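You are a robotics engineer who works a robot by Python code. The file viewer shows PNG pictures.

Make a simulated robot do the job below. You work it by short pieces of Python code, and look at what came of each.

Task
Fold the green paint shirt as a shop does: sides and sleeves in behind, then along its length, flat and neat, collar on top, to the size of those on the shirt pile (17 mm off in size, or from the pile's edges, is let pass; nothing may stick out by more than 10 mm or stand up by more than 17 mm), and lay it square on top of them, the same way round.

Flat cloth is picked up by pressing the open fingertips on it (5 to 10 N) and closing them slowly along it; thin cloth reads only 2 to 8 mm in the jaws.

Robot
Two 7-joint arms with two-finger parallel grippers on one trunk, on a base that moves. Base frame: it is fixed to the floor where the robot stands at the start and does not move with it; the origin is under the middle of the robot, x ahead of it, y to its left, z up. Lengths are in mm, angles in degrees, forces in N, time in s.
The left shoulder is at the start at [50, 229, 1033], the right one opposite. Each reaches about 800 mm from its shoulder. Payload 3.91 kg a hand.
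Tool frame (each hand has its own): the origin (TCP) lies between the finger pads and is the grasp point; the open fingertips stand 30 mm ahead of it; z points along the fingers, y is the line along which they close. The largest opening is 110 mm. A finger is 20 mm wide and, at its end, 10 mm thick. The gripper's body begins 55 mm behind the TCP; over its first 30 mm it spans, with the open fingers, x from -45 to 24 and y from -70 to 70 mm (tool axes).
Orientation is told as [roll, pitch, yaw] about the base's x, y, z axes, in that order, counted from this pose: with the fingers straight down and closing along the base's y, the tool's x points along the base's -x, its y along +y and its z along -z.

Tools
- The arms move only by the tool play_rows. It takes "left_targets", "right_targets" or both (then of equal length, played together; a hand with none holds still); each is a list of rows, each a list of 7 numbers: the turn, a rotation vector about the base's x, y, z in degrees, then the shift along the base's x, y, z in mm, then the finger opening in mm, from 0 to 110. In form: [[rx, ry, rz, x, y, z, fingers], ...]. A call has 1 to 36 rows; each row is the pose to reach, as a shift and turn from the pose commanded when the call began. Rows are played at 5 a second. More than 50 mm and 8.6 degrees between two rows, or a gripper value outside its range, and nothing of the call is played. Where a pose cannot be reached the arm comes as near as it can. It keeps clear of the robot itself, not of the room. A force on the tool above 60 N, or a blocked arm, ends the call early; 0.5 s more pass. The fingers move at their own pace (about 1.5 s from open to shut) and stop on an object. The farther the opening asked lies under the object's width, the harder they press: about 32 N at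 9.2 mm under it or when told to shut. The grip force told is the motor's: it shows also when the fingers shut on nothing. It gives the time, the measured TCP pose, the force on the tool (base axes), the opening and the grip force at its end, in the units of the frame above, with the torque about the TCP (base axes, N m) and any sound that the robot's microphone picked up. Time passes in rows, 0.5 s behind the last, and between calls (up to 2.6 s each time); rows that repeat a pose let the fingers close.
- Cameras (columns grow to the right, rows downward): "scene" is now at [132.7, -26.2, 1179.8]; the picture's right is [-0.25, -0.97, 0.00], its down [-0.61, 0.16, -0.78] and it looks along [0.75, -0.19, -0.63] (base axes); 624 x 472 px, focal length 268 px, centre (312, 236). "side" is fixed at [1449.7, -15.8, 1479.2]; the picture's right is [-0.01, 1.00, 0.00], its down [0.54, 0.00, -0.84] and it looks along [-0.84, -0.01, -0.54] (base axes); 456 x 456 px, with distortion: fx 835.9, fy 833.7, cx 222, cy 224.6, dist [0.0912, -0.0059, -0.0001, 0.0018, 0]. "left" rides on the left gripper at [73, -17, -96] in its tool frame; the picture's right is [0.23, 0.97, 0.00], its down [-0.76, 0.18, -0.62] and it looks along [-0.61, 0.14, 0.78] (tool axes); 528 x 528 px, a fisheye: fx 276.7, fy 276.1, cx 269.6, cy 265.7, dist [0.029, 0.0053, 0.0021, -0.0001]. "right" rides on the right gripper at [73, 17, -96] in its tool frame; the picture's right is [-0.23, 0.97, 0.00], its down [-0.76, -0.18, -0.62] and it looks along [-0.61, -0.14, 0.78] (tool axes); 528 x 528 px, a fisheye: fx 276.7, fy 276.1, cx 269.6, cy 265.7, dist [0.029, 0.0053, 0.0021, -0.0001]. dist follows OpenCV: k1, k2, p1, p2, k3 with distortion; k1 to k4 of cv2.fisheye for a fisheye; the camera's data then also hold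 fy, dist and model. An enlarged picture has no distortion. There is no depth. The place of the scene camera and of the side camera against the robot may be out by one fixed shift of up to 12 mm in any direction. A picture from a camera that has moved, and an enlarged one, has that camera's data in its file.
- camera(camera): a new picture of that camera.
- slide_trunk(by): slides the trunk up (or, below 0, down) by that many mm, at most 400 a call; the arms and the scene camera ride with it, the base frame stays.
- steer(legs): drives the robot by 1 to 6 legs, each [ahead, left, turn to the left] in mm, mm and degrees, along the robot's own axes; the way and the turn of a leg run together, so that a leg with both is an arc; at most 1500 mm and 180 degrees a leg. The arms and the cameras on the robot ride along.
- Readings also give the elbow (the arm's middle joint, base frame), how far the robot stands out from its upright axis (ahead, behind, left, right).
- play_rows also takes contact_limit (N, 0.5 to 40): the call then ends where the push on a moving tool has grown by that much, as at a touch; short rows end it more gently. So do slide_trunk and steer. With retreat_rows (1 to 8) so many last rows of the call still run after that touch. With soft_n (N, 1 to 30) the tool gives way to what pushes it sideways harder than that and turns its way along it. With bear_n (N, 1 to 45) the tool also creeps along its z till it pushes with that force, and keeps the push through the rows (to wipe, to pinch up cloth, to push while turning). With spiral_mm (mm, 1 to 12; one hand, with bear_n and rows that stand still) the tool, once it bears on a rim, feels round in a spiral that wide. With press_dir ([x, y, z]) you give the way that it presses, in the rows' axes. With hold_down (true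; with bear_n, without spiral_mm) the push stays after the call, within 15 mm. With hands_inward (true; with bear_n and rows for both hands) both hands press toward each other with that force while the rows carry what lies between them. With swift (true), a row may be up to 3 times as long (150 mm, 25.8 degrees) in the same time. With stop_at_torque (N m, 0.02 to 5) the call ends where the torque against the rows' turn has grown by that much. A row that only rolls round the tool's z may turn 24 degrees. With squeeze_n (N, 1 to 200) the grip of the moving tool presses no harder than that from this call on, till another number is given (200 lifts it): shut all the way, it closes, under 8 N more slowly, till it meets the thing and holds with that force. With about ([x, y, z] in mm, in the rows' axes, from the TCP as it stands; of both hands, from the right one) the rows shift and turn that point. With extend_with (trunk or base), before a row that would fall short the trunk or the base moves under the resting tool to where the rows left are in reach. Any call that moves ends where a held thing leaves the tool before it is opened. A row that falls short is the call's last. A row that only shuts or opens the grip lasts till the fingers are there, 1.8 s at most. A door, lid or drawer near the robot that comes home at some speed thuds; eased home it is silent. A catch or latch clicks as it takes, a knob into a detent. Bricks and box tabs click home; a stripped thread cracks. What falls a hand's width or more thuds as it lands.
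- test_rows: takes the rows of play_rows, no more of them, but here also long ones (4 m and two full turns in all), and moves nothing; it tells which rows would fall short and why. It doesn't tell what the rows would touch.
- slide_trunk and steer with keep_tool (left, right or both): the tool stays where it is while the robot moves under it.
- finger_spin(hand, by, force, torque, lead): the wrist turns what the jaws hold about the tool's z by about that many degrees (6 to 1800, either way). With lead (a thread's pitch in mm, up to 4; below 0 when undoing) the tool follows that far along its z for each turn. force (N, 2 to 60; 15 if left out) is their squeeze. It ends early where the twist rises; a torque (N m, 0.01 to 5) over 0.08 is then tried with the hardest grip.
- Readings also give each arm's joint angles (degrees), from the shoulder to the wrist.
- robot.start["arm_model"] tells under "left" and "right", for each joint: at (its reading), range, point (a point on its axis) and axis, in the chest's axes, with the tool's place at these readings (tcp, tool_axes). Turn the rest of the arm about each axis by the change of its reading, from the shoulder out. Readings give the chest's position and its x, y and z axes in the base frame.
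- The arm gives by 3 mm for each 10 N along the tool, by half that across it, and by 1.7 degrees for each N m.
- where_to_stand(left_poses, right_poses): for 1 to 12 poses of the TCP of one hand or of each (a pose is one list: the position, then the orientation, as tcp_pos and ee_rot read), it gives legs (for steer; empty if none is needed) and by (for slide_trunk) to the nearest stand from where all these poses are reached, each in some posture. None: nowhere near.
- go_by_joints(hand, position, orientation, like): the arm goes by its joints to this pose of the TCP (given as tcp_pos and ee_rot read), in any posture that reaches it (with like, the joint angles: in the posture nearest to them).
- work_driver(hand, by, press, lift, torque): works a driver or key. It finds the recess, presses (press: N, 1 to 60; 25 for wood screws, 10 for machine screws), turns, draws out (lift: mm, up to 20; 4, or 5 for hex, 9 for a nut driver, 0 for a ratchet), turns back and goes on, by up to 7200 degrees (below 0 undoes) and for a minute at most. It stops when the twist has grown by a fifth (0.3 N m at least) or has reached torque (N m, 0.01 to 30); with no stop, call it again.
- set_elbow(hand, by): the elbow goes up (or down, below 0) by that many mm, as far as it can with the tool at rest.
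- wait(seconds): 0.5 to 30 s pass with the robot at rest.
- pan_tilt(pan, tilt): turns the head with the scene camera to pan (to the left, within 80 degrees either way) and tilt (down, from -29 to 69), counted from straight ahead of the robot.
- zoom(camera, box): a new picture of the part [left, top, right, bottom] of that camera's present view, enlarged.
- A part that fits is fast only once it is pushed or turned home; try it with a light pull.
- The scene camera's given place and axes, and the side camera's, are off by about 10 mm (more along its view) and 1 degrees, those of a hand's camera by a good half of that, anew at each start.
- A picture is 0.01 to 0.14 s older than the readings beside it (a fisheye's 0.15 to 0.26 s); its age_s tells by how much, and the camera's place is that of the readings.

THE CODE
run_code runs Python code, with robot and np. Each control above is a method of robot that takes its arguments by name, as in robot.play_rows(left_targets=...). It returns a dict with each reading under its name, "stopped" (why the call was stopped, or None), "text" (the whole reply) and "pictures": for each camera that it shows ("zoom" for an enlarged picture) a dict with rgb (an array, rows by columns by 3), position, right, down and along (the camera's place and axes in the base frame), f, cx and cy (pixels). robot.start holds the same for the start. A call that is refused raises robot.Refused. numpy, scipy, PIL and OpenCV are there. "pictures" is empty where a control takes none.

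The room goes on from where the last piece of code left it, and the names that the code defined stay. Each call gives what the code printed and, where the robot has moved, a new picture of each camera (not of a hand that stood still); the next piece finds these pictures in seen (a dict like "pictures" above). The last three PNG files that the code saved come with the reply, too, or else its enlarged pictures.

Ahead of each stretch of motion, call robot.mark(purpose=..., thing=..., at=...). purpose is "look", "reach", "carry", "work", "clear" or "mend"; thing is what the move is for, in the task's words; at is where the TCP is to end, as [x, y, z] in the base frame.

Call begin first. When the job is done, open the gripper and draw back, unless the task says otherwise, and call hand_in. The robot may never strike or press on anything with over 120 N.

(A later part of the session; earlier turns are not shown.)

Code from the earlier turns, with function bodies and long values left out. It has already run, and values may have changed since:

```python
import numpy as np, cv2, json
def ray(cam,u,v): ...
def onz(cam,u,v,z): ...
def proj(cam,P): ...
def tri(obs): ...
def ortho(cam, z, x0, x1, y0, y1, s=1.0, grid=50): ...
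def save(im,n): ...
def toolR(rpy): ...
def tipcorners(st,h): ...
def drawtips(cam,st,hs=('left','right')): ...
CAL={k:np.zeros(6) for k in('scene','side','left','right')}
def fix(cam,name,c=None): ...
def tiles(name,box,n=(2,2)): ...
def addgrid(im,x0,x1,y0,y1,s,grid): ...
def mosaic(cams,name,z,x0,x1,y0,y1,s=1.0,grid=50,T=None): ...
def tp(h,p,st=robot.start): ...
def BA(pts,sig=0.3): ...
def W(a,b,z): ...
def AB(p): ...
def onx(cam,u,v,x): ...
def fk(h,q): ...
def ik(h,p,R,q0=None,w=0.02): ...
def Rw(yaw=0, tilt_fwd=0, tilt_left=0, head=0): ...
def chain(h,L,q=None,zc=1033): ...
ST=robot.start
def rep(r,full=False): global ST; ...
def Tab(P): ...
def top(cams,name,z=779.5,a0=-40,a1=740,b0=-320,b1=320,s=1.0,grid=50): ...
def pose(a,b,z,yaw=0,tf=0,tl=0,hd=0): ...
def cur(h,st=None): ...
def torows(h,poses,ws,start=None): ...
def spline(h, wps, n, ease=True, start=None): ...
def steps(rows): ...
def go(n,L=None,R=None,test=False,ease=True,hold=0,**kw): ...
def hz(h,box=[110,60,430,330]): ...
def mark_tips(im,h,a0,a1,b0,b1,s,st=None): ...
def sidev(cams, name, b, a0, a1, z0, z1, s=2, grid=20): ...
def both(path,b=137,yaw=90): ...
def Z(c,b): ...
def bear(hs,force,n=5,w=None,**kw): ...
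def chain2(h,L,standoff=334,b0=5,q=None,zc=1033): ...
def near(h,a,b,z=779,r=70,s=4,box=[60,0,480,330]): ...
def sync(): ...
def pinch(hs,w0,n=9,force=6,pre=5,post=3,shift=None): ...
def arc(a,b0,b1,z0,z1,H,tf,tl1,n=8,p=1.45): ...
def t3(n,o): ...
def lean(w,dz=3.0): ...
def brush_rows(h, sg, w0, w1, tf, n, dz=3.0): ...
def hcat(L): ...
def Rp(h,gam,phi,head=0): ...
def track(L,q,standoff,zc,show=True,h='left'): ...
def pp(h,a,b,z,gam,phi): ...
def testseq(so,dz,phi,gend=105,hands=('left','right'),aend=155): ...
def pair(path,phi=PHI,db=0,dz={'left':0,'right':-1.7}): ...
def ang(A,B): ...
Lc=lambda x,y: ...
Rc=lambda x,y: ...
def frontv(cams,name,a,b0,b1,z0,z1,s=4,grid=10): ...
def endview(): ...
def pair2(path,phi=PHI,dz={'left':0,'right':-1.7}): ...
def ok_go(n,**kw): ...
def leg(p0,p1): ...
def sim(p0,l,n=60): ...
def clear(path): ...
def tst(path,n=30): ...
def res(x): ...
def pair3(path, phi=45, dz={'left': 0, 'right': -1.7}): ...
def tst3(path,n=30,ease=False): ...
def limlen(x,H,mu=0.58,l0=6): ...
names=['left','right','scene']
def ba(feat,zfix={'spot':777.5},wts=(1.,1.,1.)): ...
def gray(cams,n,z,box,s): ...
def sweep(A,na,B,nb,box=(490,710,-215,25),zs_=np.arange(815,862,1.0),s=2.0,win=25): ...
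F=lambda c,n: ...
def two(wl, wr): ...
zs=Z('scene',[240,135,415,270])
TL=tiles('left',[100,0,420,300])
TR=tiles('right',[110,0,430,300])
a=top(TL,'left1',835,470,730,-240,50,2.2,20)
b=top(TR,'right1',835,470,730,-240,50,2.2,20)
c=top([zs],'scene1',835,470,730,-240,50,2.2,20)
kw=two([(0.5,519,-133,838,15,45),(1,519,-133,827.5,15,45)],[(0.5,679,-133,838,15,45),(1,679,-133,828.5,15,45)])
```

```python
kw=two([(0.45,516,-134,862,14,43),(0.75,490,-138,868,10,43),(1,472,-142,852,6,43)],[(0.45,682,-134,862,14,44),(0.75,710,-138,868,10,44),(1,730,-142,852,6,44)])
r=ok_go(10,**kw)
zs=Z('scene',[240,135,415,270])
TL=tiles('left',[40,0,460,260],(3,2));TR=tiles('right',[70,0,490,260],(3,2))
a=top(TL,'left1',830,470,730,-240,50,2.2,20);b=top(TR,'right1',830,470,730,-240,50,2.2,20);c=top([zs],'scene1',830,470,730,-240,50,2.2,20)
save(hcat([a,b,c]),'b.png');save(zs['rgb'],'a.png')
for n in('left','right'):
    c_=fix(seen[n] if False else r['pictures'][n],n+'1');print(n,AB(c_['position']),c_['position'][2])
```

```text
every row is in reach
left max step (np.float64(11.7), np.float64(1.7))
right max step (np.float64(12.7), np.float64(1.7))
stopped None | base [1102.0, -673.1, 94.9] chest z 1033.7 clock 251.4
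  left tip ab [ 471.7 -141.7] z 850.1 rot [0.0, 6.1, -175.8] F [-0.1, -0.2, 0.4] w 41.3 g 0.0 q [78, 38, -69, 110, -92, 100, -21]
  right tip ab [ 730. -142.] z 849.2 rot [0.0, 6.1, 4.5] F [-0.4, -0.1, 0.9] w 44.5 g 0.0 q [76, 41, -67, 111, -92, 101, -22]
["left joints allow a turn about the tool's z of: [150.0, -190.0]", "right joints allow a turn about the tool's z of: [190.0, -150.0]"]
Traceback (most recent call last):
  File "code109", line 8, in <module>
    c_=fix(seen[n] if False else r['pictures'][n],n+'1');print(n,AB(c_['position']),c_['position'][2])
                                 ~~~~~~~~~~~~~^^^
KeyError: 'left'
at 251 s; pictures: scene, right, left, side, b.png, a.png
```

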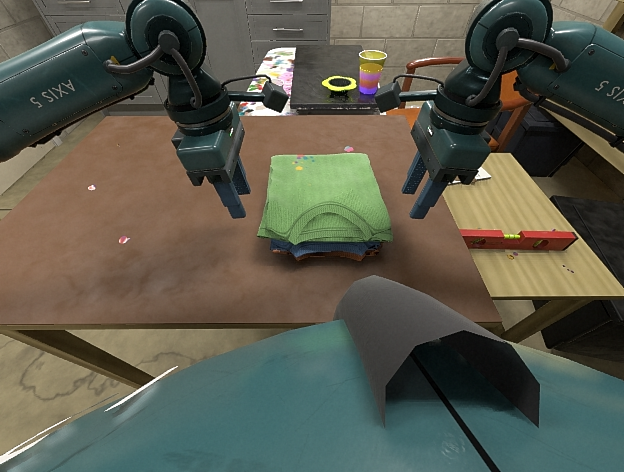

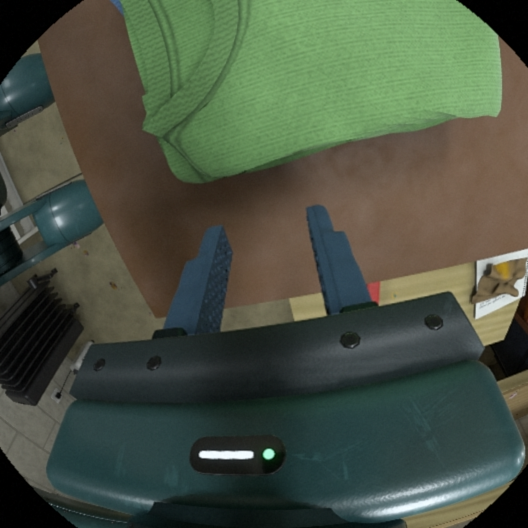

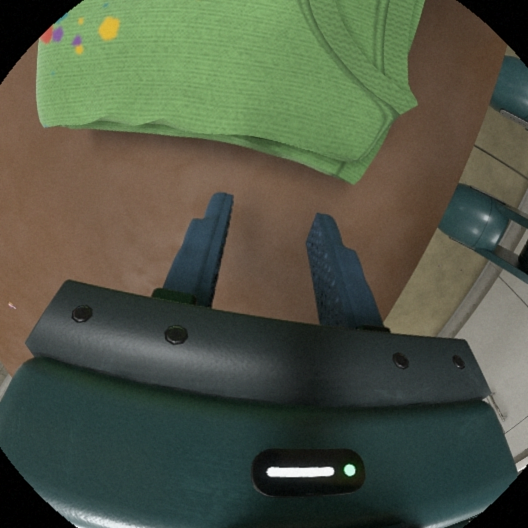

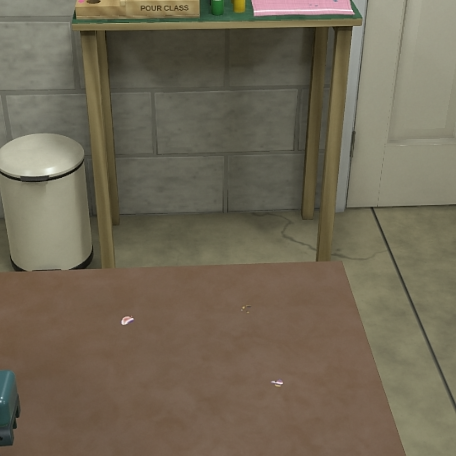

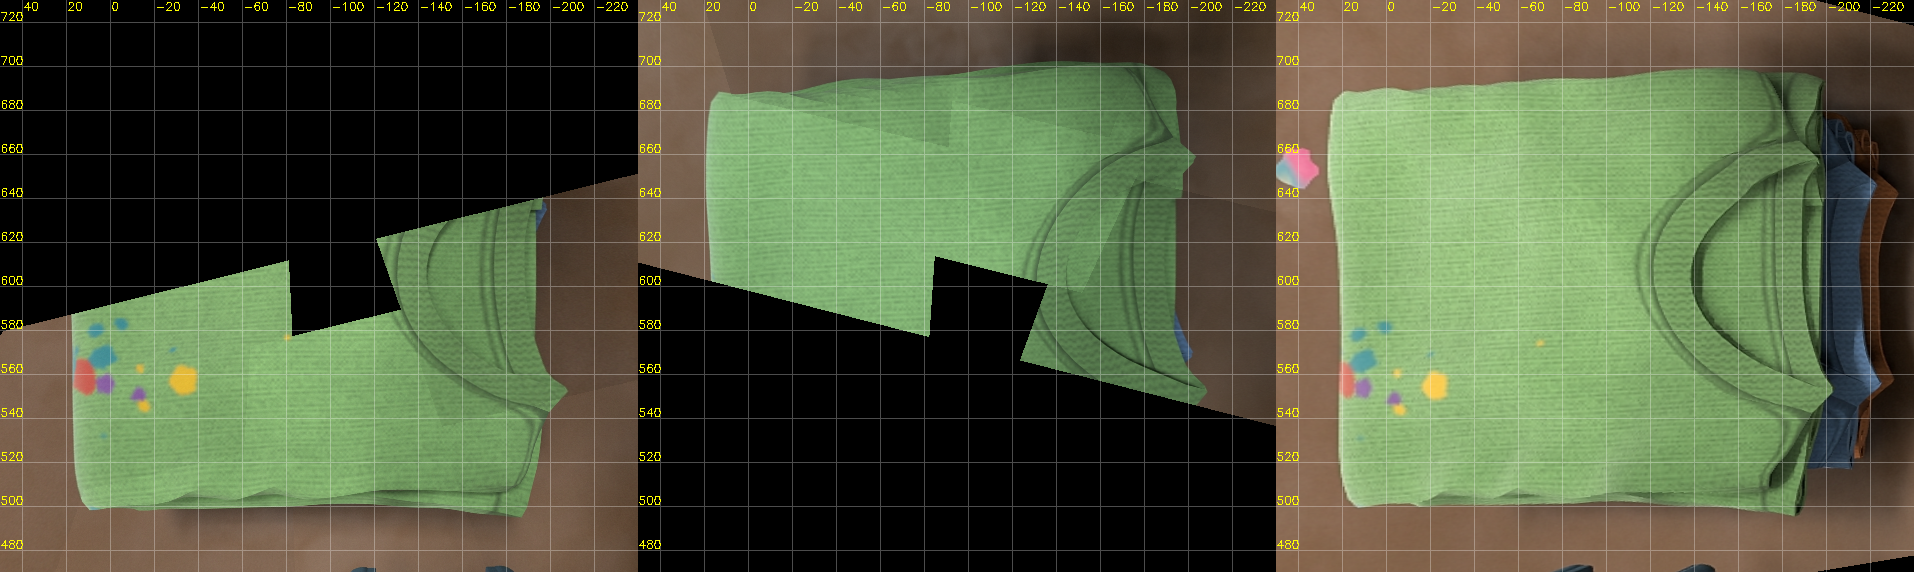

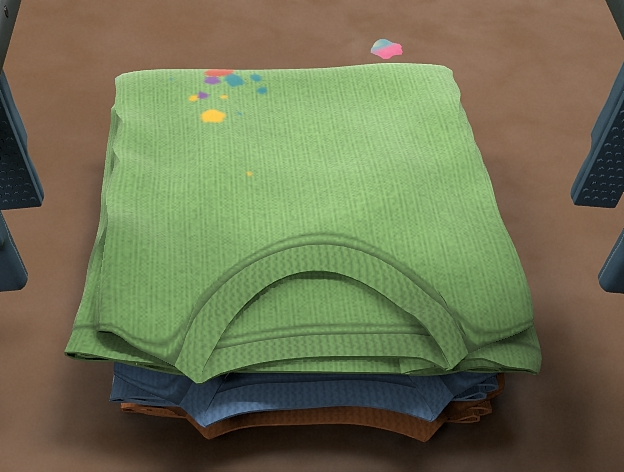

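```python
kw=two([(0.45,477,-150,820,5,43),(0.6,484,-150,817,4,43),(1,501,-150,817,4,43)],[(0.45,725,-150,820,5,44),(0.6,718,-150,817,4,44),(1,701,-150,817,4,44)])
r=ok_go(14,contact_limit=3,**kw)
zs=Z('scene',[240,135,415,270])
save(hcat([drawtips(fix(zs,'scene1'),ST),Z('left',[130,110,420,300])['rgb'],Z('right',[110,110,400,300])['rgb']]),'a.png')
```

```text
every row is in reach
left max step (np.float64(6.0), np.float64(0.6))
right max step (np.float64(6.0), np.float64(0.6))
stopped None | base [1102.0, -673.1, 94.9] chest z 1033.7 clock 254.6
  left tip ab [ 500.6 -150. ] z 814.9 rot [0.0, 3.8, -175.8] F [-1.4, -0.5, 0.6] w 41.3 g 0.2 q [76, 33, -73, 110, -97, 99, -16]
  right tip ab [ 701.  -150.3] z 813.9 rot [0.0, 3.8, 4.0] F [1.6, 0.2, 0.7] w 44.5 g 0.1 q [74, 36, -71, 111, -98, 100, -17]
["left joints allow a turn about the tool's z of: [150.0, -190.0]", "right joints allow a turn about the tool's z of: [190.0, -150.0]"]
at 255 s; pictures: scene, right, left, side, a.png
```

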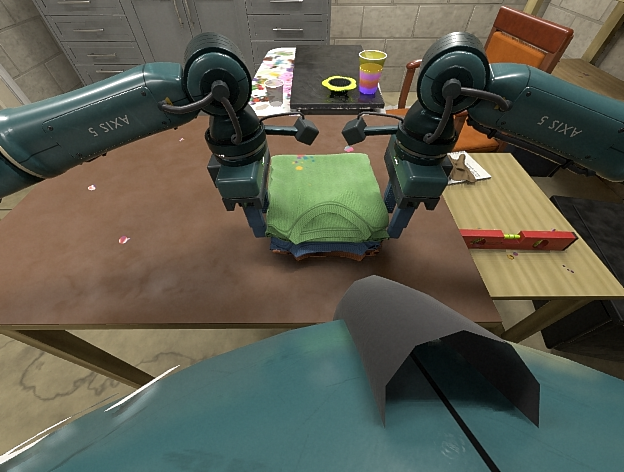

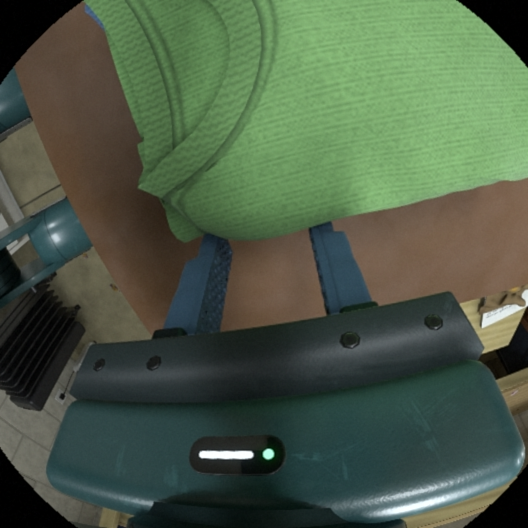

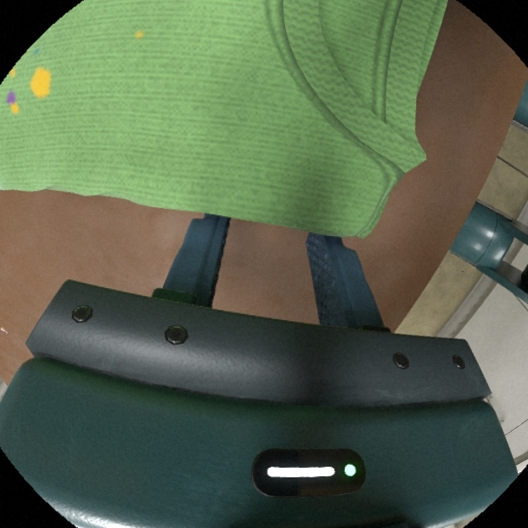

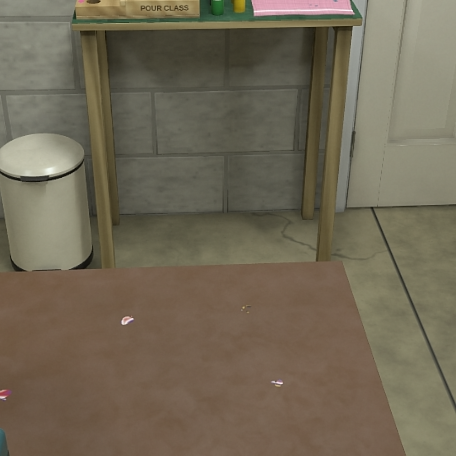

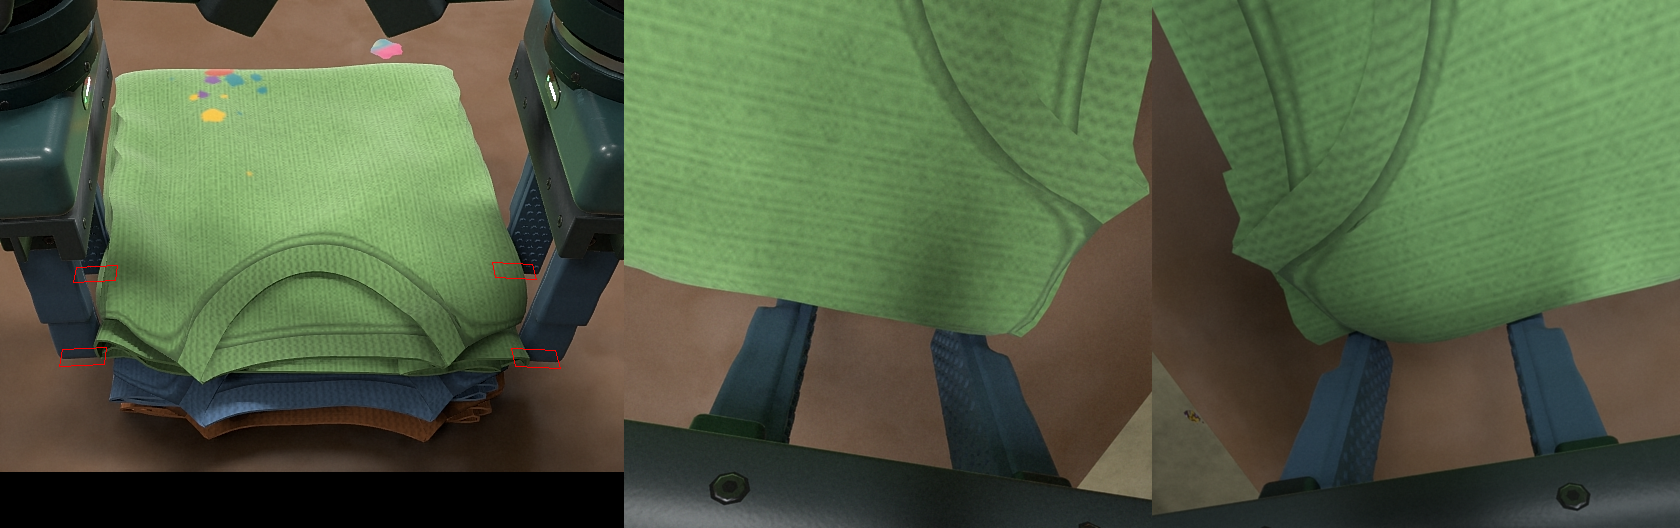

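```python
robot.mark(purpose='clear',thing='green paint shirt',at=[float(x) for x in W(455,-120,925)])
kw=two([(0.3,486,-150,818,4,43),(0.6,474,-142,850,12,43),(1,470,-120,905,30,43)],[(0.3,716,-150,818,4,44),(0.6,728,-142,850,12,44),(1,730,-120,905,30,44)])
r=ok_go(11,**kw)
zs=Z('scene',[240,135,415,270])
save(zs['rgb'],'a.png')
```

```text
every row is in reach
left max step (np.float64(17.2), np.float64(4.7))
right max step (np.float64(17.2), np.float64(4.7))
stopped None | base [1102.0, -673.2, 94.9] chest z 1033.7 clock 257.3
  left tip ab [ 469.6 -119.5] z 903.5 rot [-0.1, 29.9, -175.6] F [0.1, -0.6, 0.3] w 41.3 g 0.1 q [73, 47, -57, 106, -79, 88, -33]
  right tip ab [ 729.7 -119.2] z 902.3 rot [-0.2, 29.8, 4.3] F [-0.5, 0.5, 0.4] w 44.5 g 0.1 q [71, 49, -54, 106, -78, 89, -34]
["left joints allow a turn about the tool's z of: [140.0, -210.0]", "right joints allow a turn about the tool's z of: [210.0, -130.0]"]
at 257 s; pictures: scene, right, left, side, a.png
```

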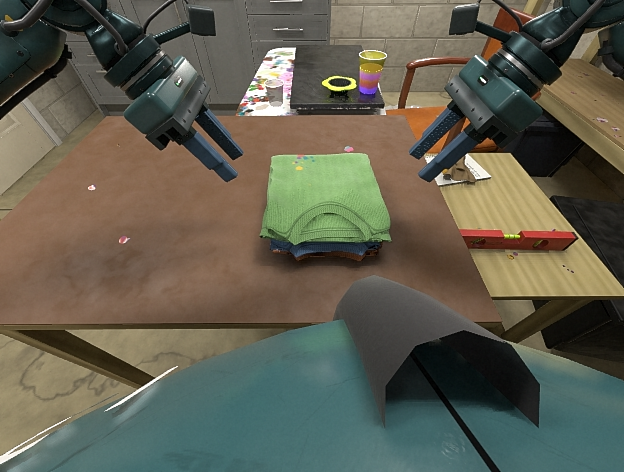

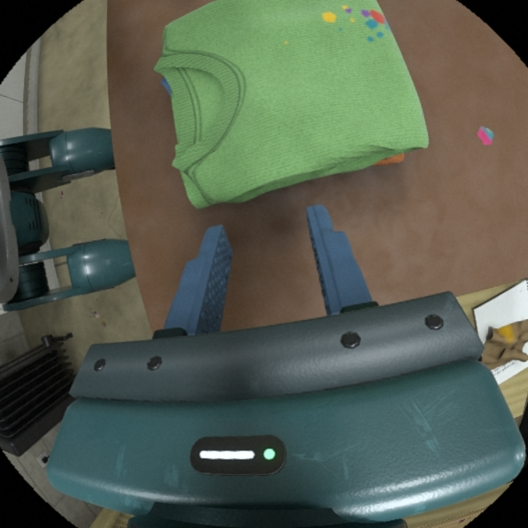

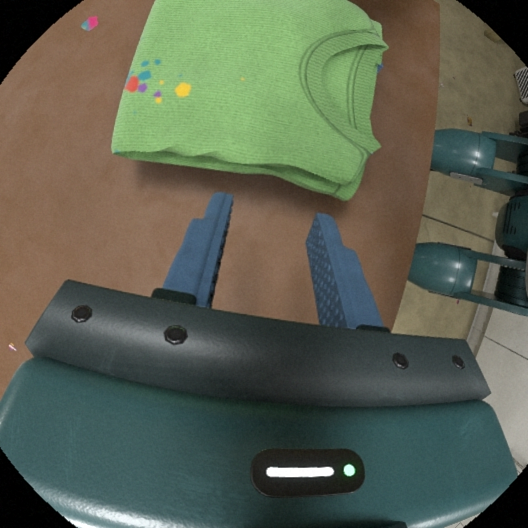

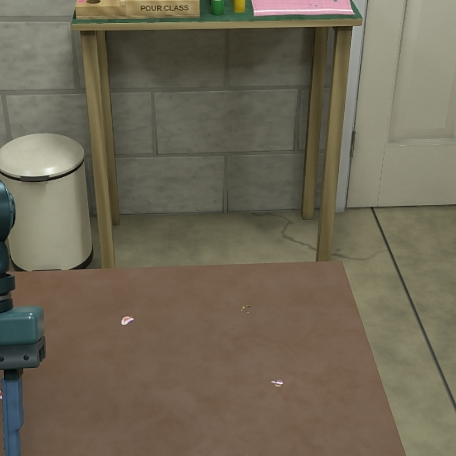

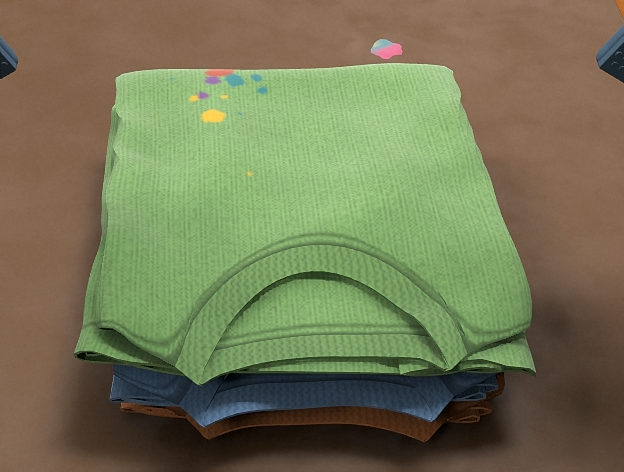

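```python
zl=Z('left',[105,0,400,215]);zr=Z('right',[145,0,440,215])
sl=Z('left',[70,3,110,43]);sr=Z('right',[466,115,506,155]);ss=Z('scene',[325,130,371,166])
save(hcat([zl['rgb'],zr['rgb'],zs['rgb']]),'a.png')
save(hcat([sl['rgb'],sr['rgb'],ss['rgb']]),'b.png')
l1=Z('left',[295,125,385,210]);r1=Z('right',[160,135,250,220]);s1=Z('scene',[252,215,302,262]);s2=Z('scene',[355,215,405,262])
save(np.vstack([hcat([l1['rgb'],s1['rgb']]),hcat([r1['rgb'],s2['rgb']])]),'c.png')
```

```text
at 257 s; pictures: a.png, b.png, c.png
```

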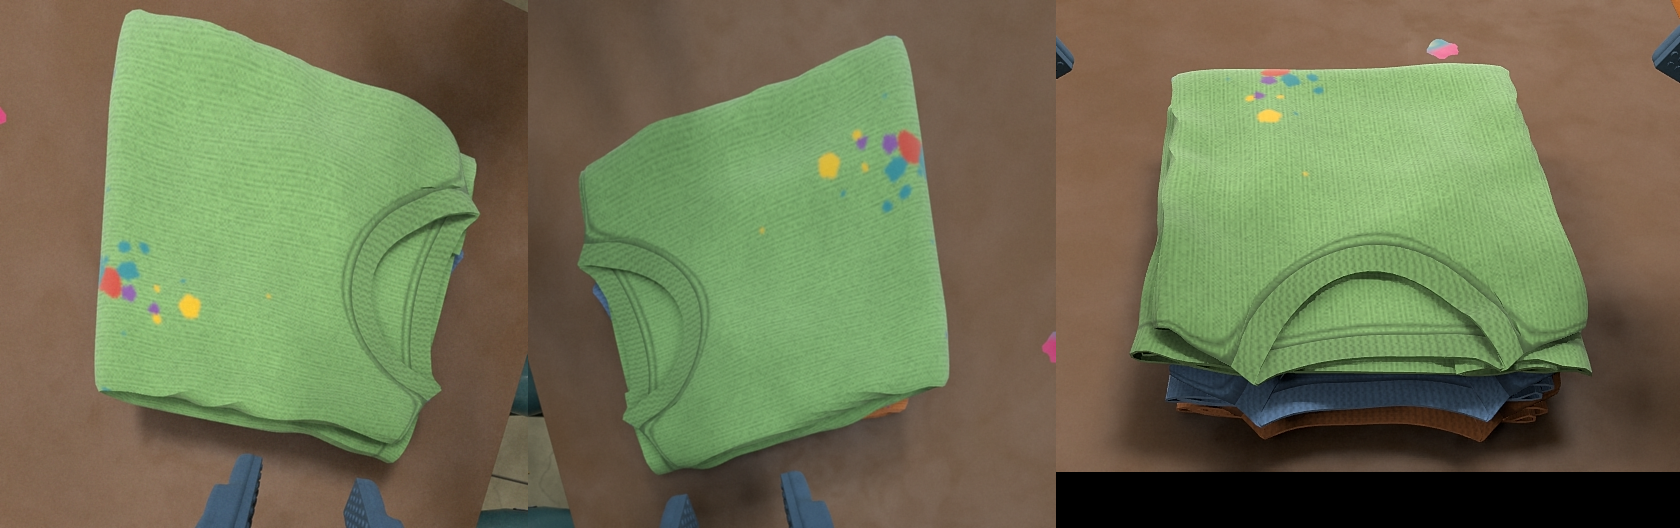

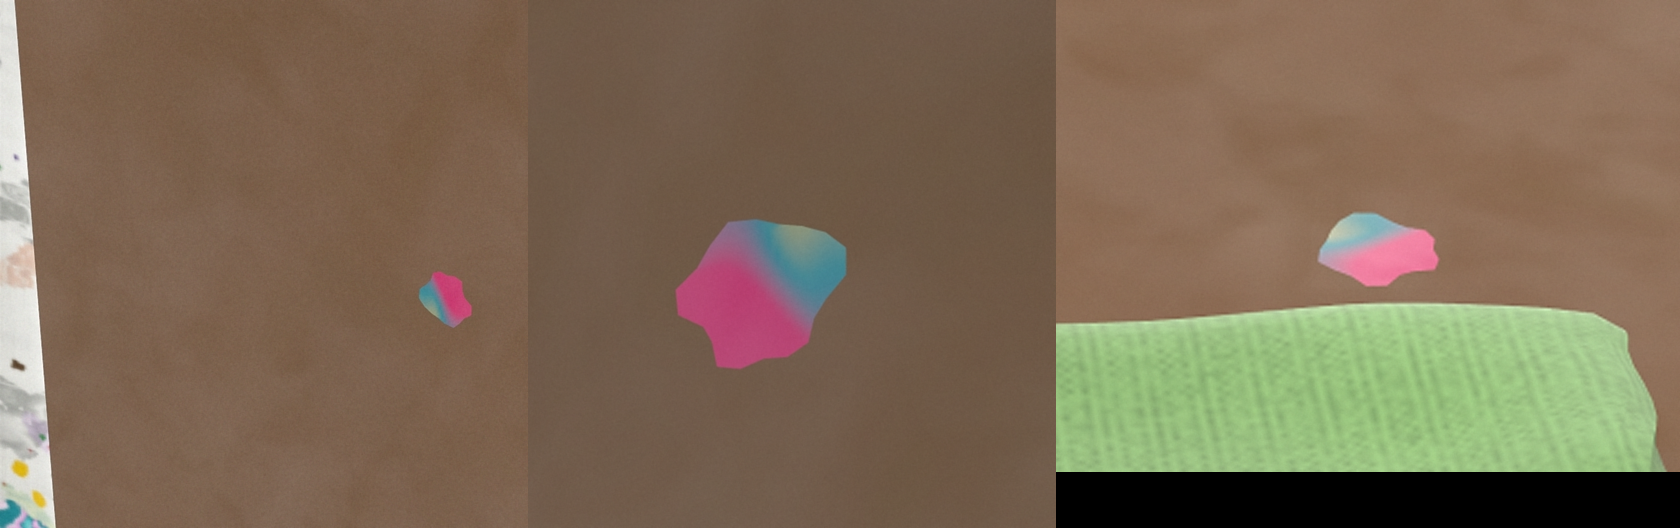

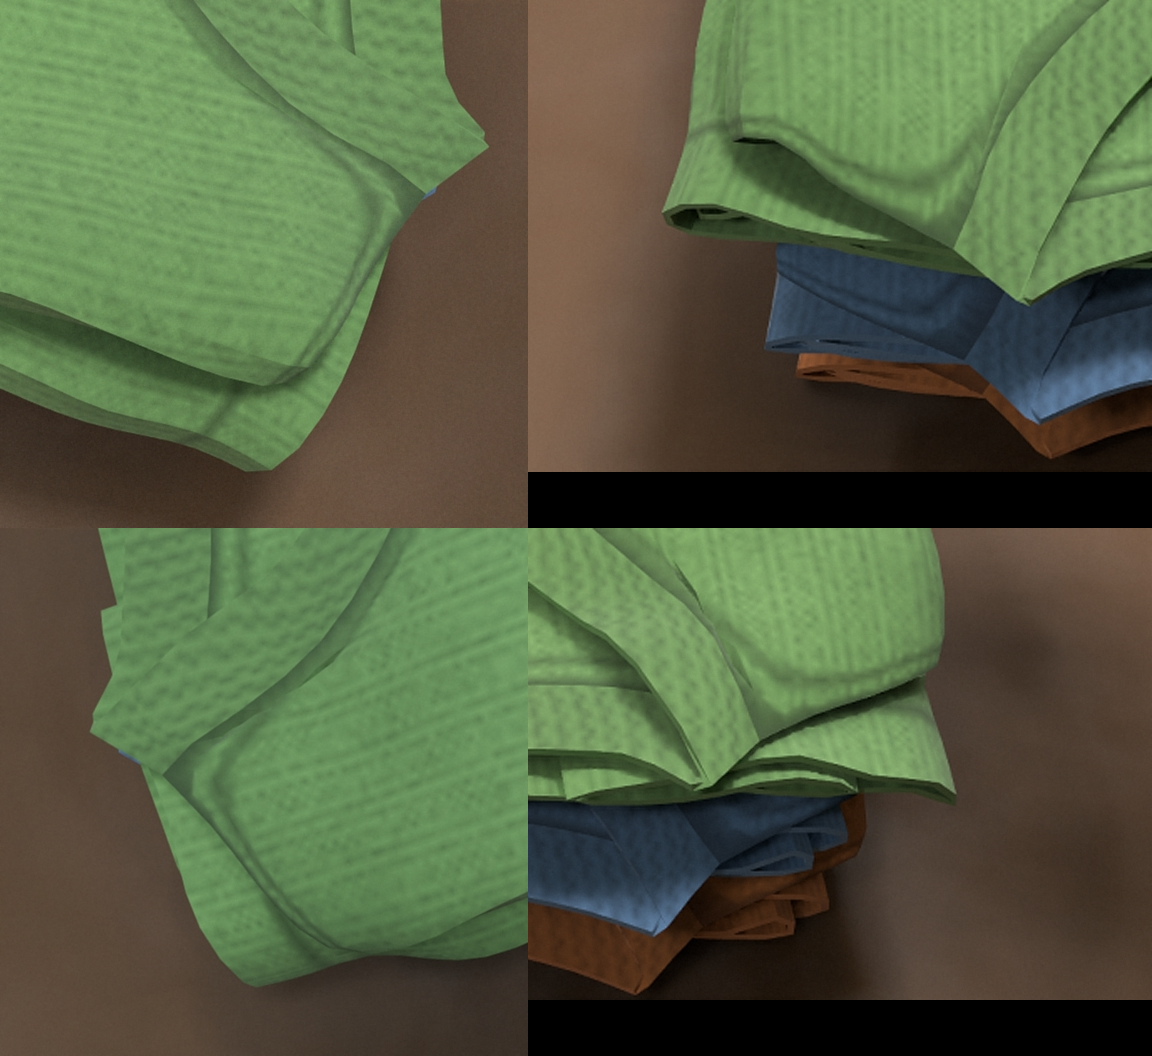

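```python
feat={'spot':[(sl,447,299),(sr,762-528,288),(ss,1379-1056,248)],
 'yel':[(zl,190,306.5),(zr,829-528,166),(zs,1269-1056,116)],
 'tiny':[(zl,268.5,296),(zr,762-528,231),(zs,1305.5-1056,173.5)],
 'purp':[(zl,154,309),(zr,861.5-528,143),(zs,1259-1056,95.5)],
 'teal':[(zl,144.5,248),(zr,887-528,206.5),(zs,1318.5-1056,90.5)],
 'tipR':[(zl,479,213),(r1,92,731-528),(s2,705-528,787-528)],
 'tipL':[(l1,489,147),(zr,578-528,264),(s1,1027-528,305)]}
C=ba(feat)
for n in names: CAL[n+'2']=C[n]
F=lambda c,n:fix(c,n+'2')
L1,R1,S1,S2=F(l1,'left'),F(r1,'right'),F(s1,'scene'),F(s2,'scene');fl,fr,fs=F(zl,'left'),F(zr,'right'),F(zs,'scene')
t3('L shoulder corner',[(L1,270,385),(S1,735-528,141)])
t3('L hem corner',[(L1,268,469),(S1,663-528,211)])
t3('L hem stitch edge',[(L1,203,432),(S1,690-528,138)])
t3('R shoulder corner',[(R1,348,950-528),(S2,937-528,665-528)])
t3('R hem corner',[(R1,254,986-528),(S2,955-528,797-528)])
t3('L nose corner',[(fl,99,388),(fr,896-528,37),(fs,1174-1056,75)])
t3('R nose corner',[(fl,133,11),(fr,945-528,383),(fs,1507-1056,69)])
t3('blue tipL?',[(L1,432,192),(S1,1038-528,421)])
t3('blue tipR?',[(R1,128,757-528),(S2,657-528,932-528)])
TL=tiles('left',[100,0,400,215],(3,2));TR=tiles('right',[145,0,445,215],(3,2));TS=tiles('scene',[240,135,415,270])
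a=top(TL,'left2',832,470,730,-240,50,2.2,20);b=top(TR,'right2',832,470,730,-240,50,2.2,20);c=top(TS,'scene2',832,470,730,-240,50,2.2,20)
save(hcat([a,b,c]),'b.png')
for n,c_ in(('l',fl),('r',fr),('s',fs)):print(n,AB(c_['position']).round(),c_['position'][2].round())
Hm,Q=sweep(TL,'left2',TR,'right2',win=18)
bs=np.arange(10,-201,-15);print('   b',bs)
for a in np.arange(695,499,-15): print(a,np.array([int(Hm[int((710-a)*2),int((25-b)*2)]) if Q[int((710-a)*2),int((25-b)*2)]>0.4 else 0 for b in bs]))
v=cv2.applyColorMap(np.clip((Hm-815)*255/47,0,255).astype(np.uint8),cv2.COLORMAP_JET)[...,::-1].copy();v[Q<0.35]=0
save(v,'a.png')
```

```text
spot [666.3 123.2] 777.5
yel [555.4 -39.1] 841.9
tiny [574.1 -81.4] 838.9
purp [549.4 -20. ] 841.0
teal [581.  -9.] 836.4
tipR [ 657.  -199.3] 832.6
tipL [ 552.8 -205.5] 830.9
[[-0.74  0.56  0.81 -0.03 -0.23 -0.43]
 [-0.11  0.8   1.18 -0.14 -0.33  0.14]
 [-0.11 -0.18 -0.34 -0.05  0.09  0.1 ]] rms 0.39282473680862057
L shoulder corner [ 509.6 -178.7] 835.8 [0.0, 0.0]
L hem corner [ 498.6 -184.8] 827.1 [0.2, 0.2]
L hem stitch edge [ 501.4 -172.2] 829.2 [0.2, 0.2]
R shoulder corner [ 697.4 -169.2] 824.7 [0.2, 0.2]
R hem corner [ 698.4 -189.1] 816.8 [0.1, 0.1]
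L nose corner [501.1   7.3] 835.0 [0.6, 0.9, 0.3]
R nose corner [685.4  10.7] 836.4 [1.1, 1.2, 0.2]
blue tipL? [ 553.6 -209.2] 806.3 [0.6, 0.6]
blue tipR? [ 653.3 -206. ] 805.4 [0.7, 0.7]
l [ 466. -103.] 1044.0
r [ 729. -101.] 1051.0
s [ 576. -441.] 1138.0
   b [  10   -5  -20  -35  -50  -65  -80  -95 -110 -125 -140 -155 -170 -185 -200]
695 [861 838   0 832   0   0   0 830 831 837 843 829   0 818 824]
680 [  0 861   0   0   0   0   0   0 839   0 839   0   0 829 826]
665 [833 817   0   0   0   0   0   0   0 841   0   0 835   0 832]
650 [836 841   0   0   0   0   0 846   0   0   0 834 816 861 831]
635 [845 861 836   0   0   0   0 845 821   0 836   0 827   0 825]
620 [837 861 835 836 836   0   0   0   0 838   0 826 825 832 824]
605 [844 860 835 835 835   0 836 837   0 838   0 825 825 844 824]
590 [837 861 835 835 835   0 836 836 835 835   0   0 825 832 822]
575 [837 838 836 838   0   0 839   0 835 835 833   0 825 826 815]
560 [860 840 841 841   0 843   0   0   0   0   0 833 816   0 828]
545 [839 841 841 841   0   0 840 840   0   0   0   0 833 816 832]
530 [835 841   0 839   0   0   0   0   0   0   0   0   0 838 835]
515 [832   0 840   0   0   0   0   0   0 848 847   0   0 837 835]
500 [853   0 832 832 817 821 833 835 838 840   0   0   0 829   0]
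at 257 s; pictures: b.png, a.png
```

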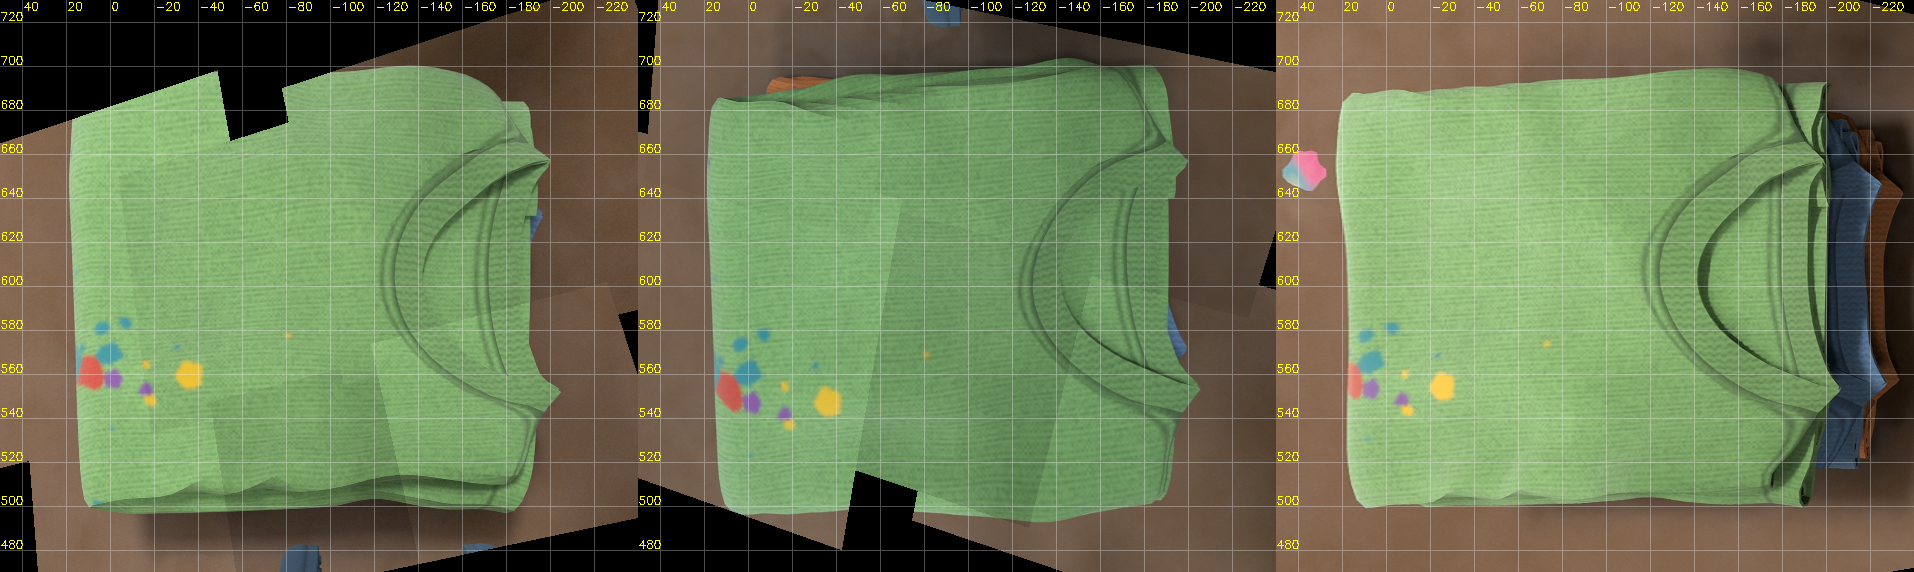

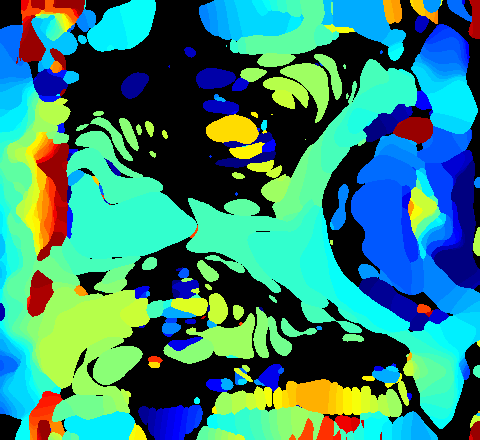

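```python
robot.mark(purpose='work',thing='green paint shirt',at=[float(x) for x in W(501,-160,853)])
kw=two([(0.4,474,-152,850,14,26),(0.62,480,-160,825,8,26),(0.72,488,-160,823.5,8,26),(1,507,-160,823.5,8,26)],
       [(0.4,726,-152,850,14,26),(0.62,720,-160,825,8,26),(0.72,712,-160,823.5,8,26),(1,692,-160,823.5,8,26)])
r=ok_go(20,contact_limit=3,**kw)
zs=Z('scene',[240,135,415,270])
save(hcat([drawtips(fix(zs,'scene2'),ST),Z('left',[130,110,420,300])['rgb'],Z('right',[110,110,400,300])['rgb']]),'a.png')
```

```text
every row is in reach
left max step (np.float64(9.7), np.float64(2.4))
right max step (np.float64(9.7), np.float64(2.4))
stopped None | base [1102.0, -673.1, 94.9] chest z 1033.7 clock 263.1
  left tip ab [ 506.9 -160. ] z 821.9 rot [0.0, 7.9, -175.8] F [-0.6, -0.3, 0.7] w 26.1 g 0.1 q [75, 35, -71, 112, -96, 96, -16]
  right tip ab [ 691.6 -159.5] z 820.4 rot [0.1, 7.9, 4.4] F [0.4, 0.3, 1.0] w 25.7 g 0.1 q [73, 37, -69, 114, -96, 97, -17]
["left joints allow a turn about the tool's z of: [150.0, -190.0]", "right joints allow a turn about the tool's z of: [190.0, -150.0]"]
at 263 s; pictures: scene, right, left, side, a.png
```

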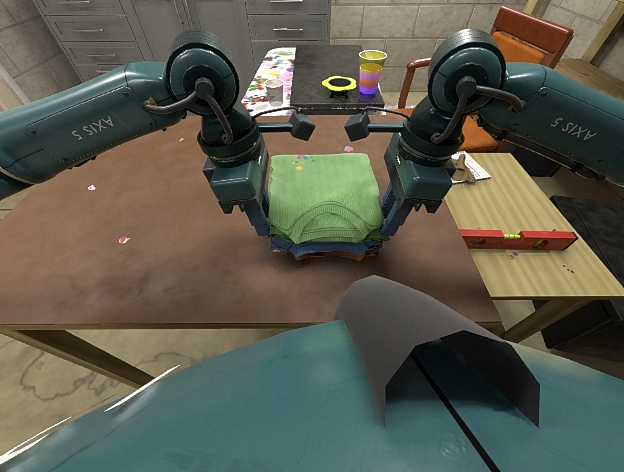

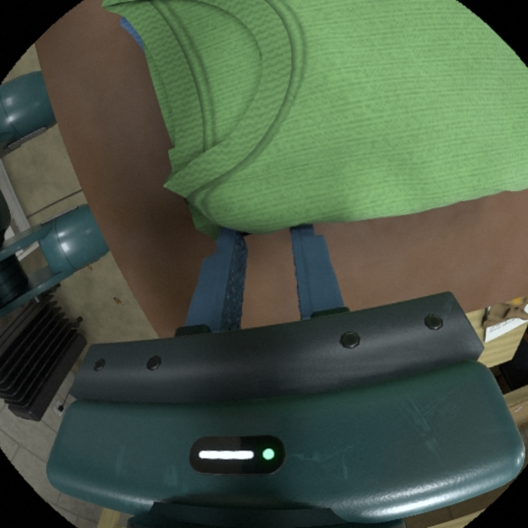

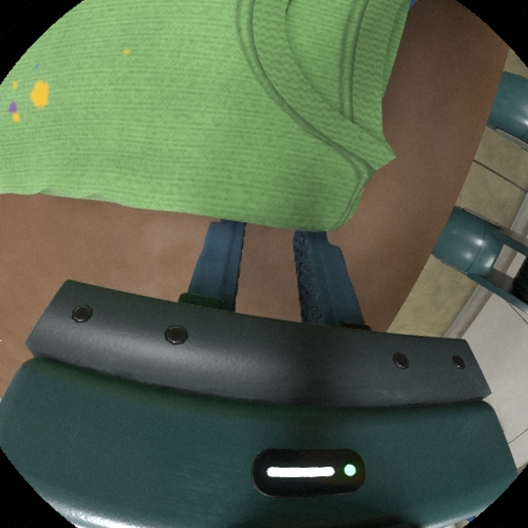

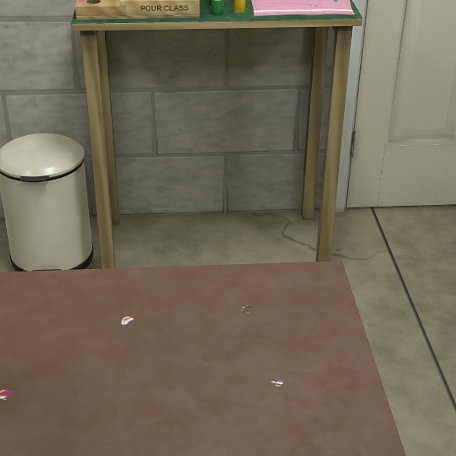

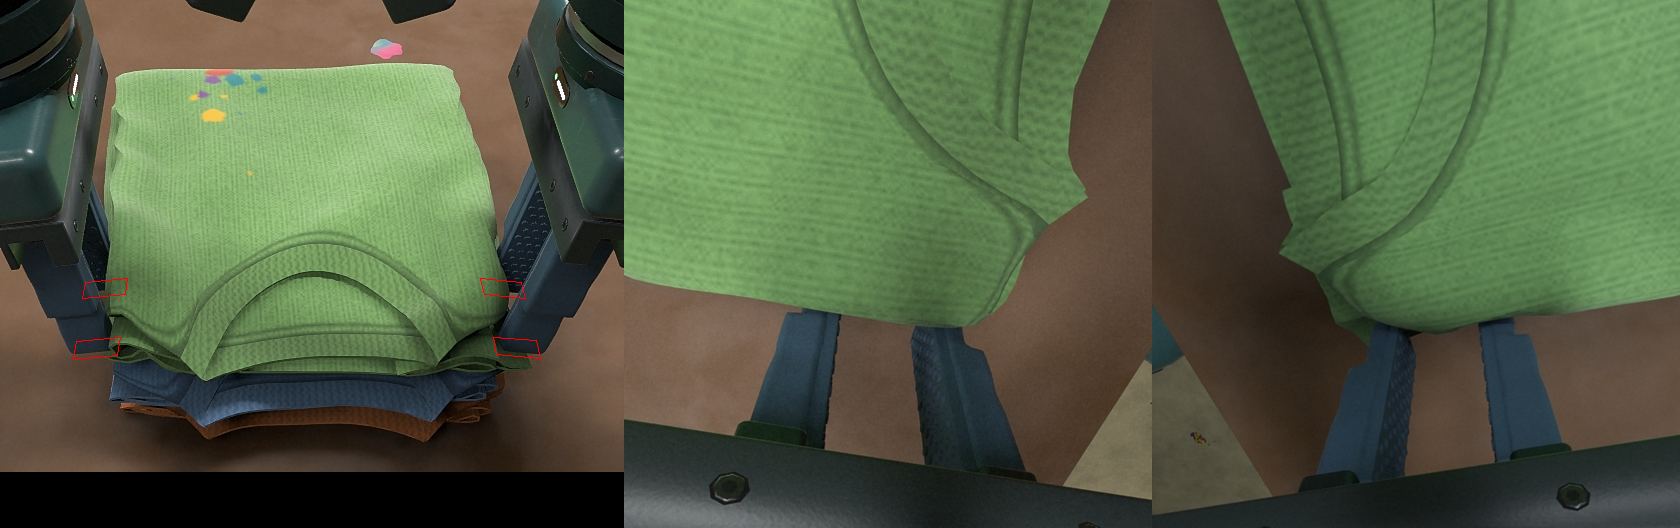

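```python
s1b=Z('scene',[252,212,302,259]);s2b=Z('scene',[355,215,405,262])
save(np.vstack([hcat([s1b['rgb'],s2b['rgb']]),hcat([s1['rgb'],s2['rgb']])]),'a.png')
```

```text
at 264 s; pictures: a.png
```

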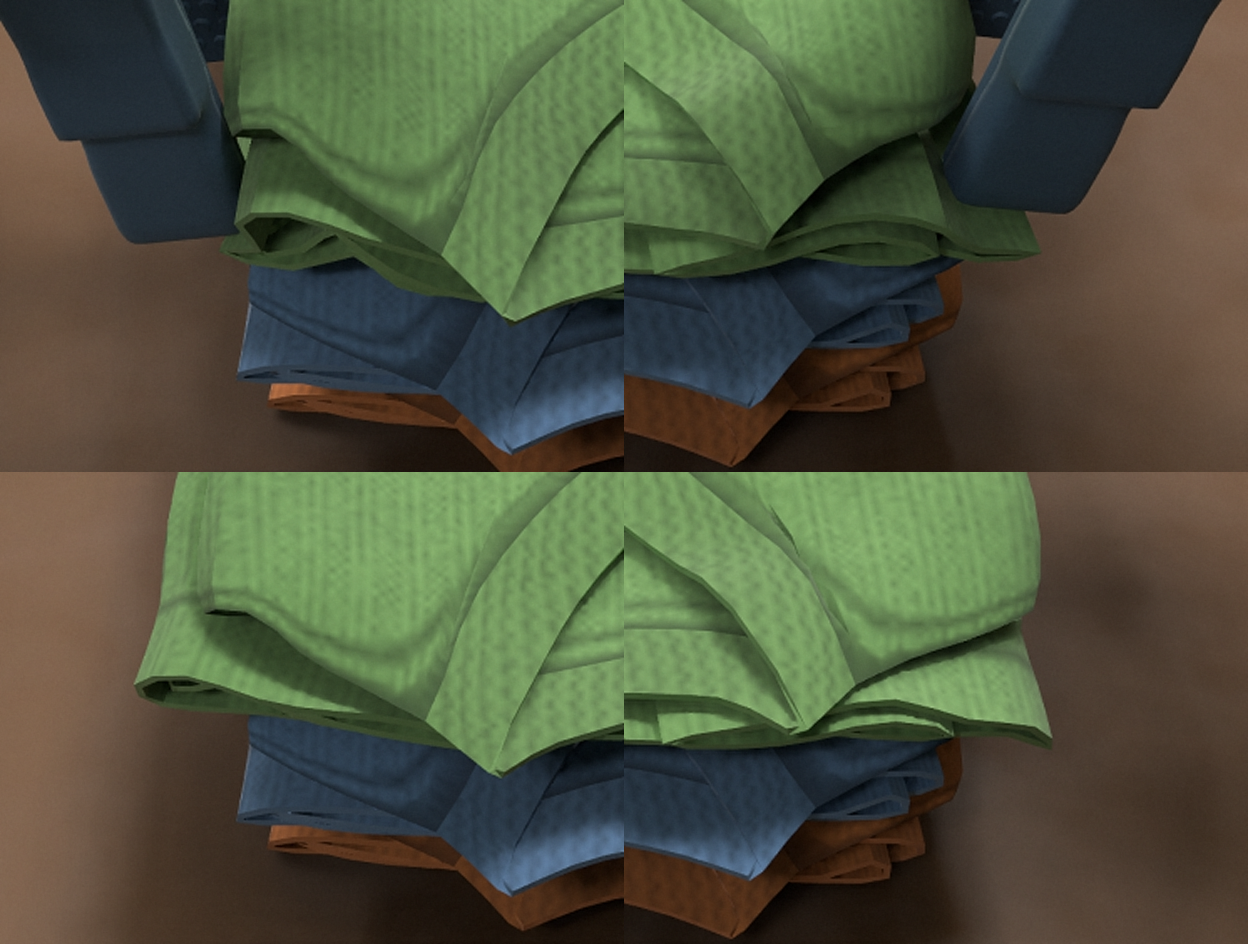

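```python
kw=two([(0.4,484,-158,824,8,26),(0.7,476,-125,824,8,33),(1,478,-88,823,8,40)],
       [(0.4,716,-158,825,8,26),(0.7,724,-125,824,8,33),(1,720,-88,820,8,40)])
r=ok_go(12,**kw)
zs=Z('scene',[240,135,415,270]);s1b=Z('scene',[252,215,302,262]);s2b=Z('scene',[355,215,405,262])
save(hcat([zs['rgb'],s1b['rgb'],s2b['rgb']]),'a.png')
def edges(z=826):
    TL=tiles('left',[20,60,500,260],(3,1));TR=tiles('right',[30,60,510,260],(3,1))
    a=top(TL,'left2',z,480,540,-230,40,4,10);b=top(TR,'right2',z,660,720,-230,40,4,10)
    return np.vstack([b,a])
save(edges(),'b.png')
```

```text
every row is in reach
left max step (np.float64(14.5), np.float64(0.0))
right max step (np.float64(14.2), np.float64(0.0))
stopped None | base [1102.0, -673.1, 94.9] chest z 1033.7 clock 266.4
  left tip ab [477.6 -88.3] z 821.4 rot [0.3, 7.9, -175.8] F [0.0, -0.4, 0.3] w 40.6 g 0.0 q [76, 34, -70, 97, -96, 96, -30]
  right tip ab [719.8 -87.2] z 816.7 rot [-0.1, 7.8, 4.5] F [-0.2, 0.1, 0.5] w 40.2 g 0.2 q [74, 36, -68, 98, -97, 97, -31]
["left joints allow a turn about the tool's z of: [140.0, -200.0]", "right joints allow a turn about the tool's z of: [200.0, -140.0]"]
at 266 s; pictures: scene, right, left, side, a.png, b.png
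```

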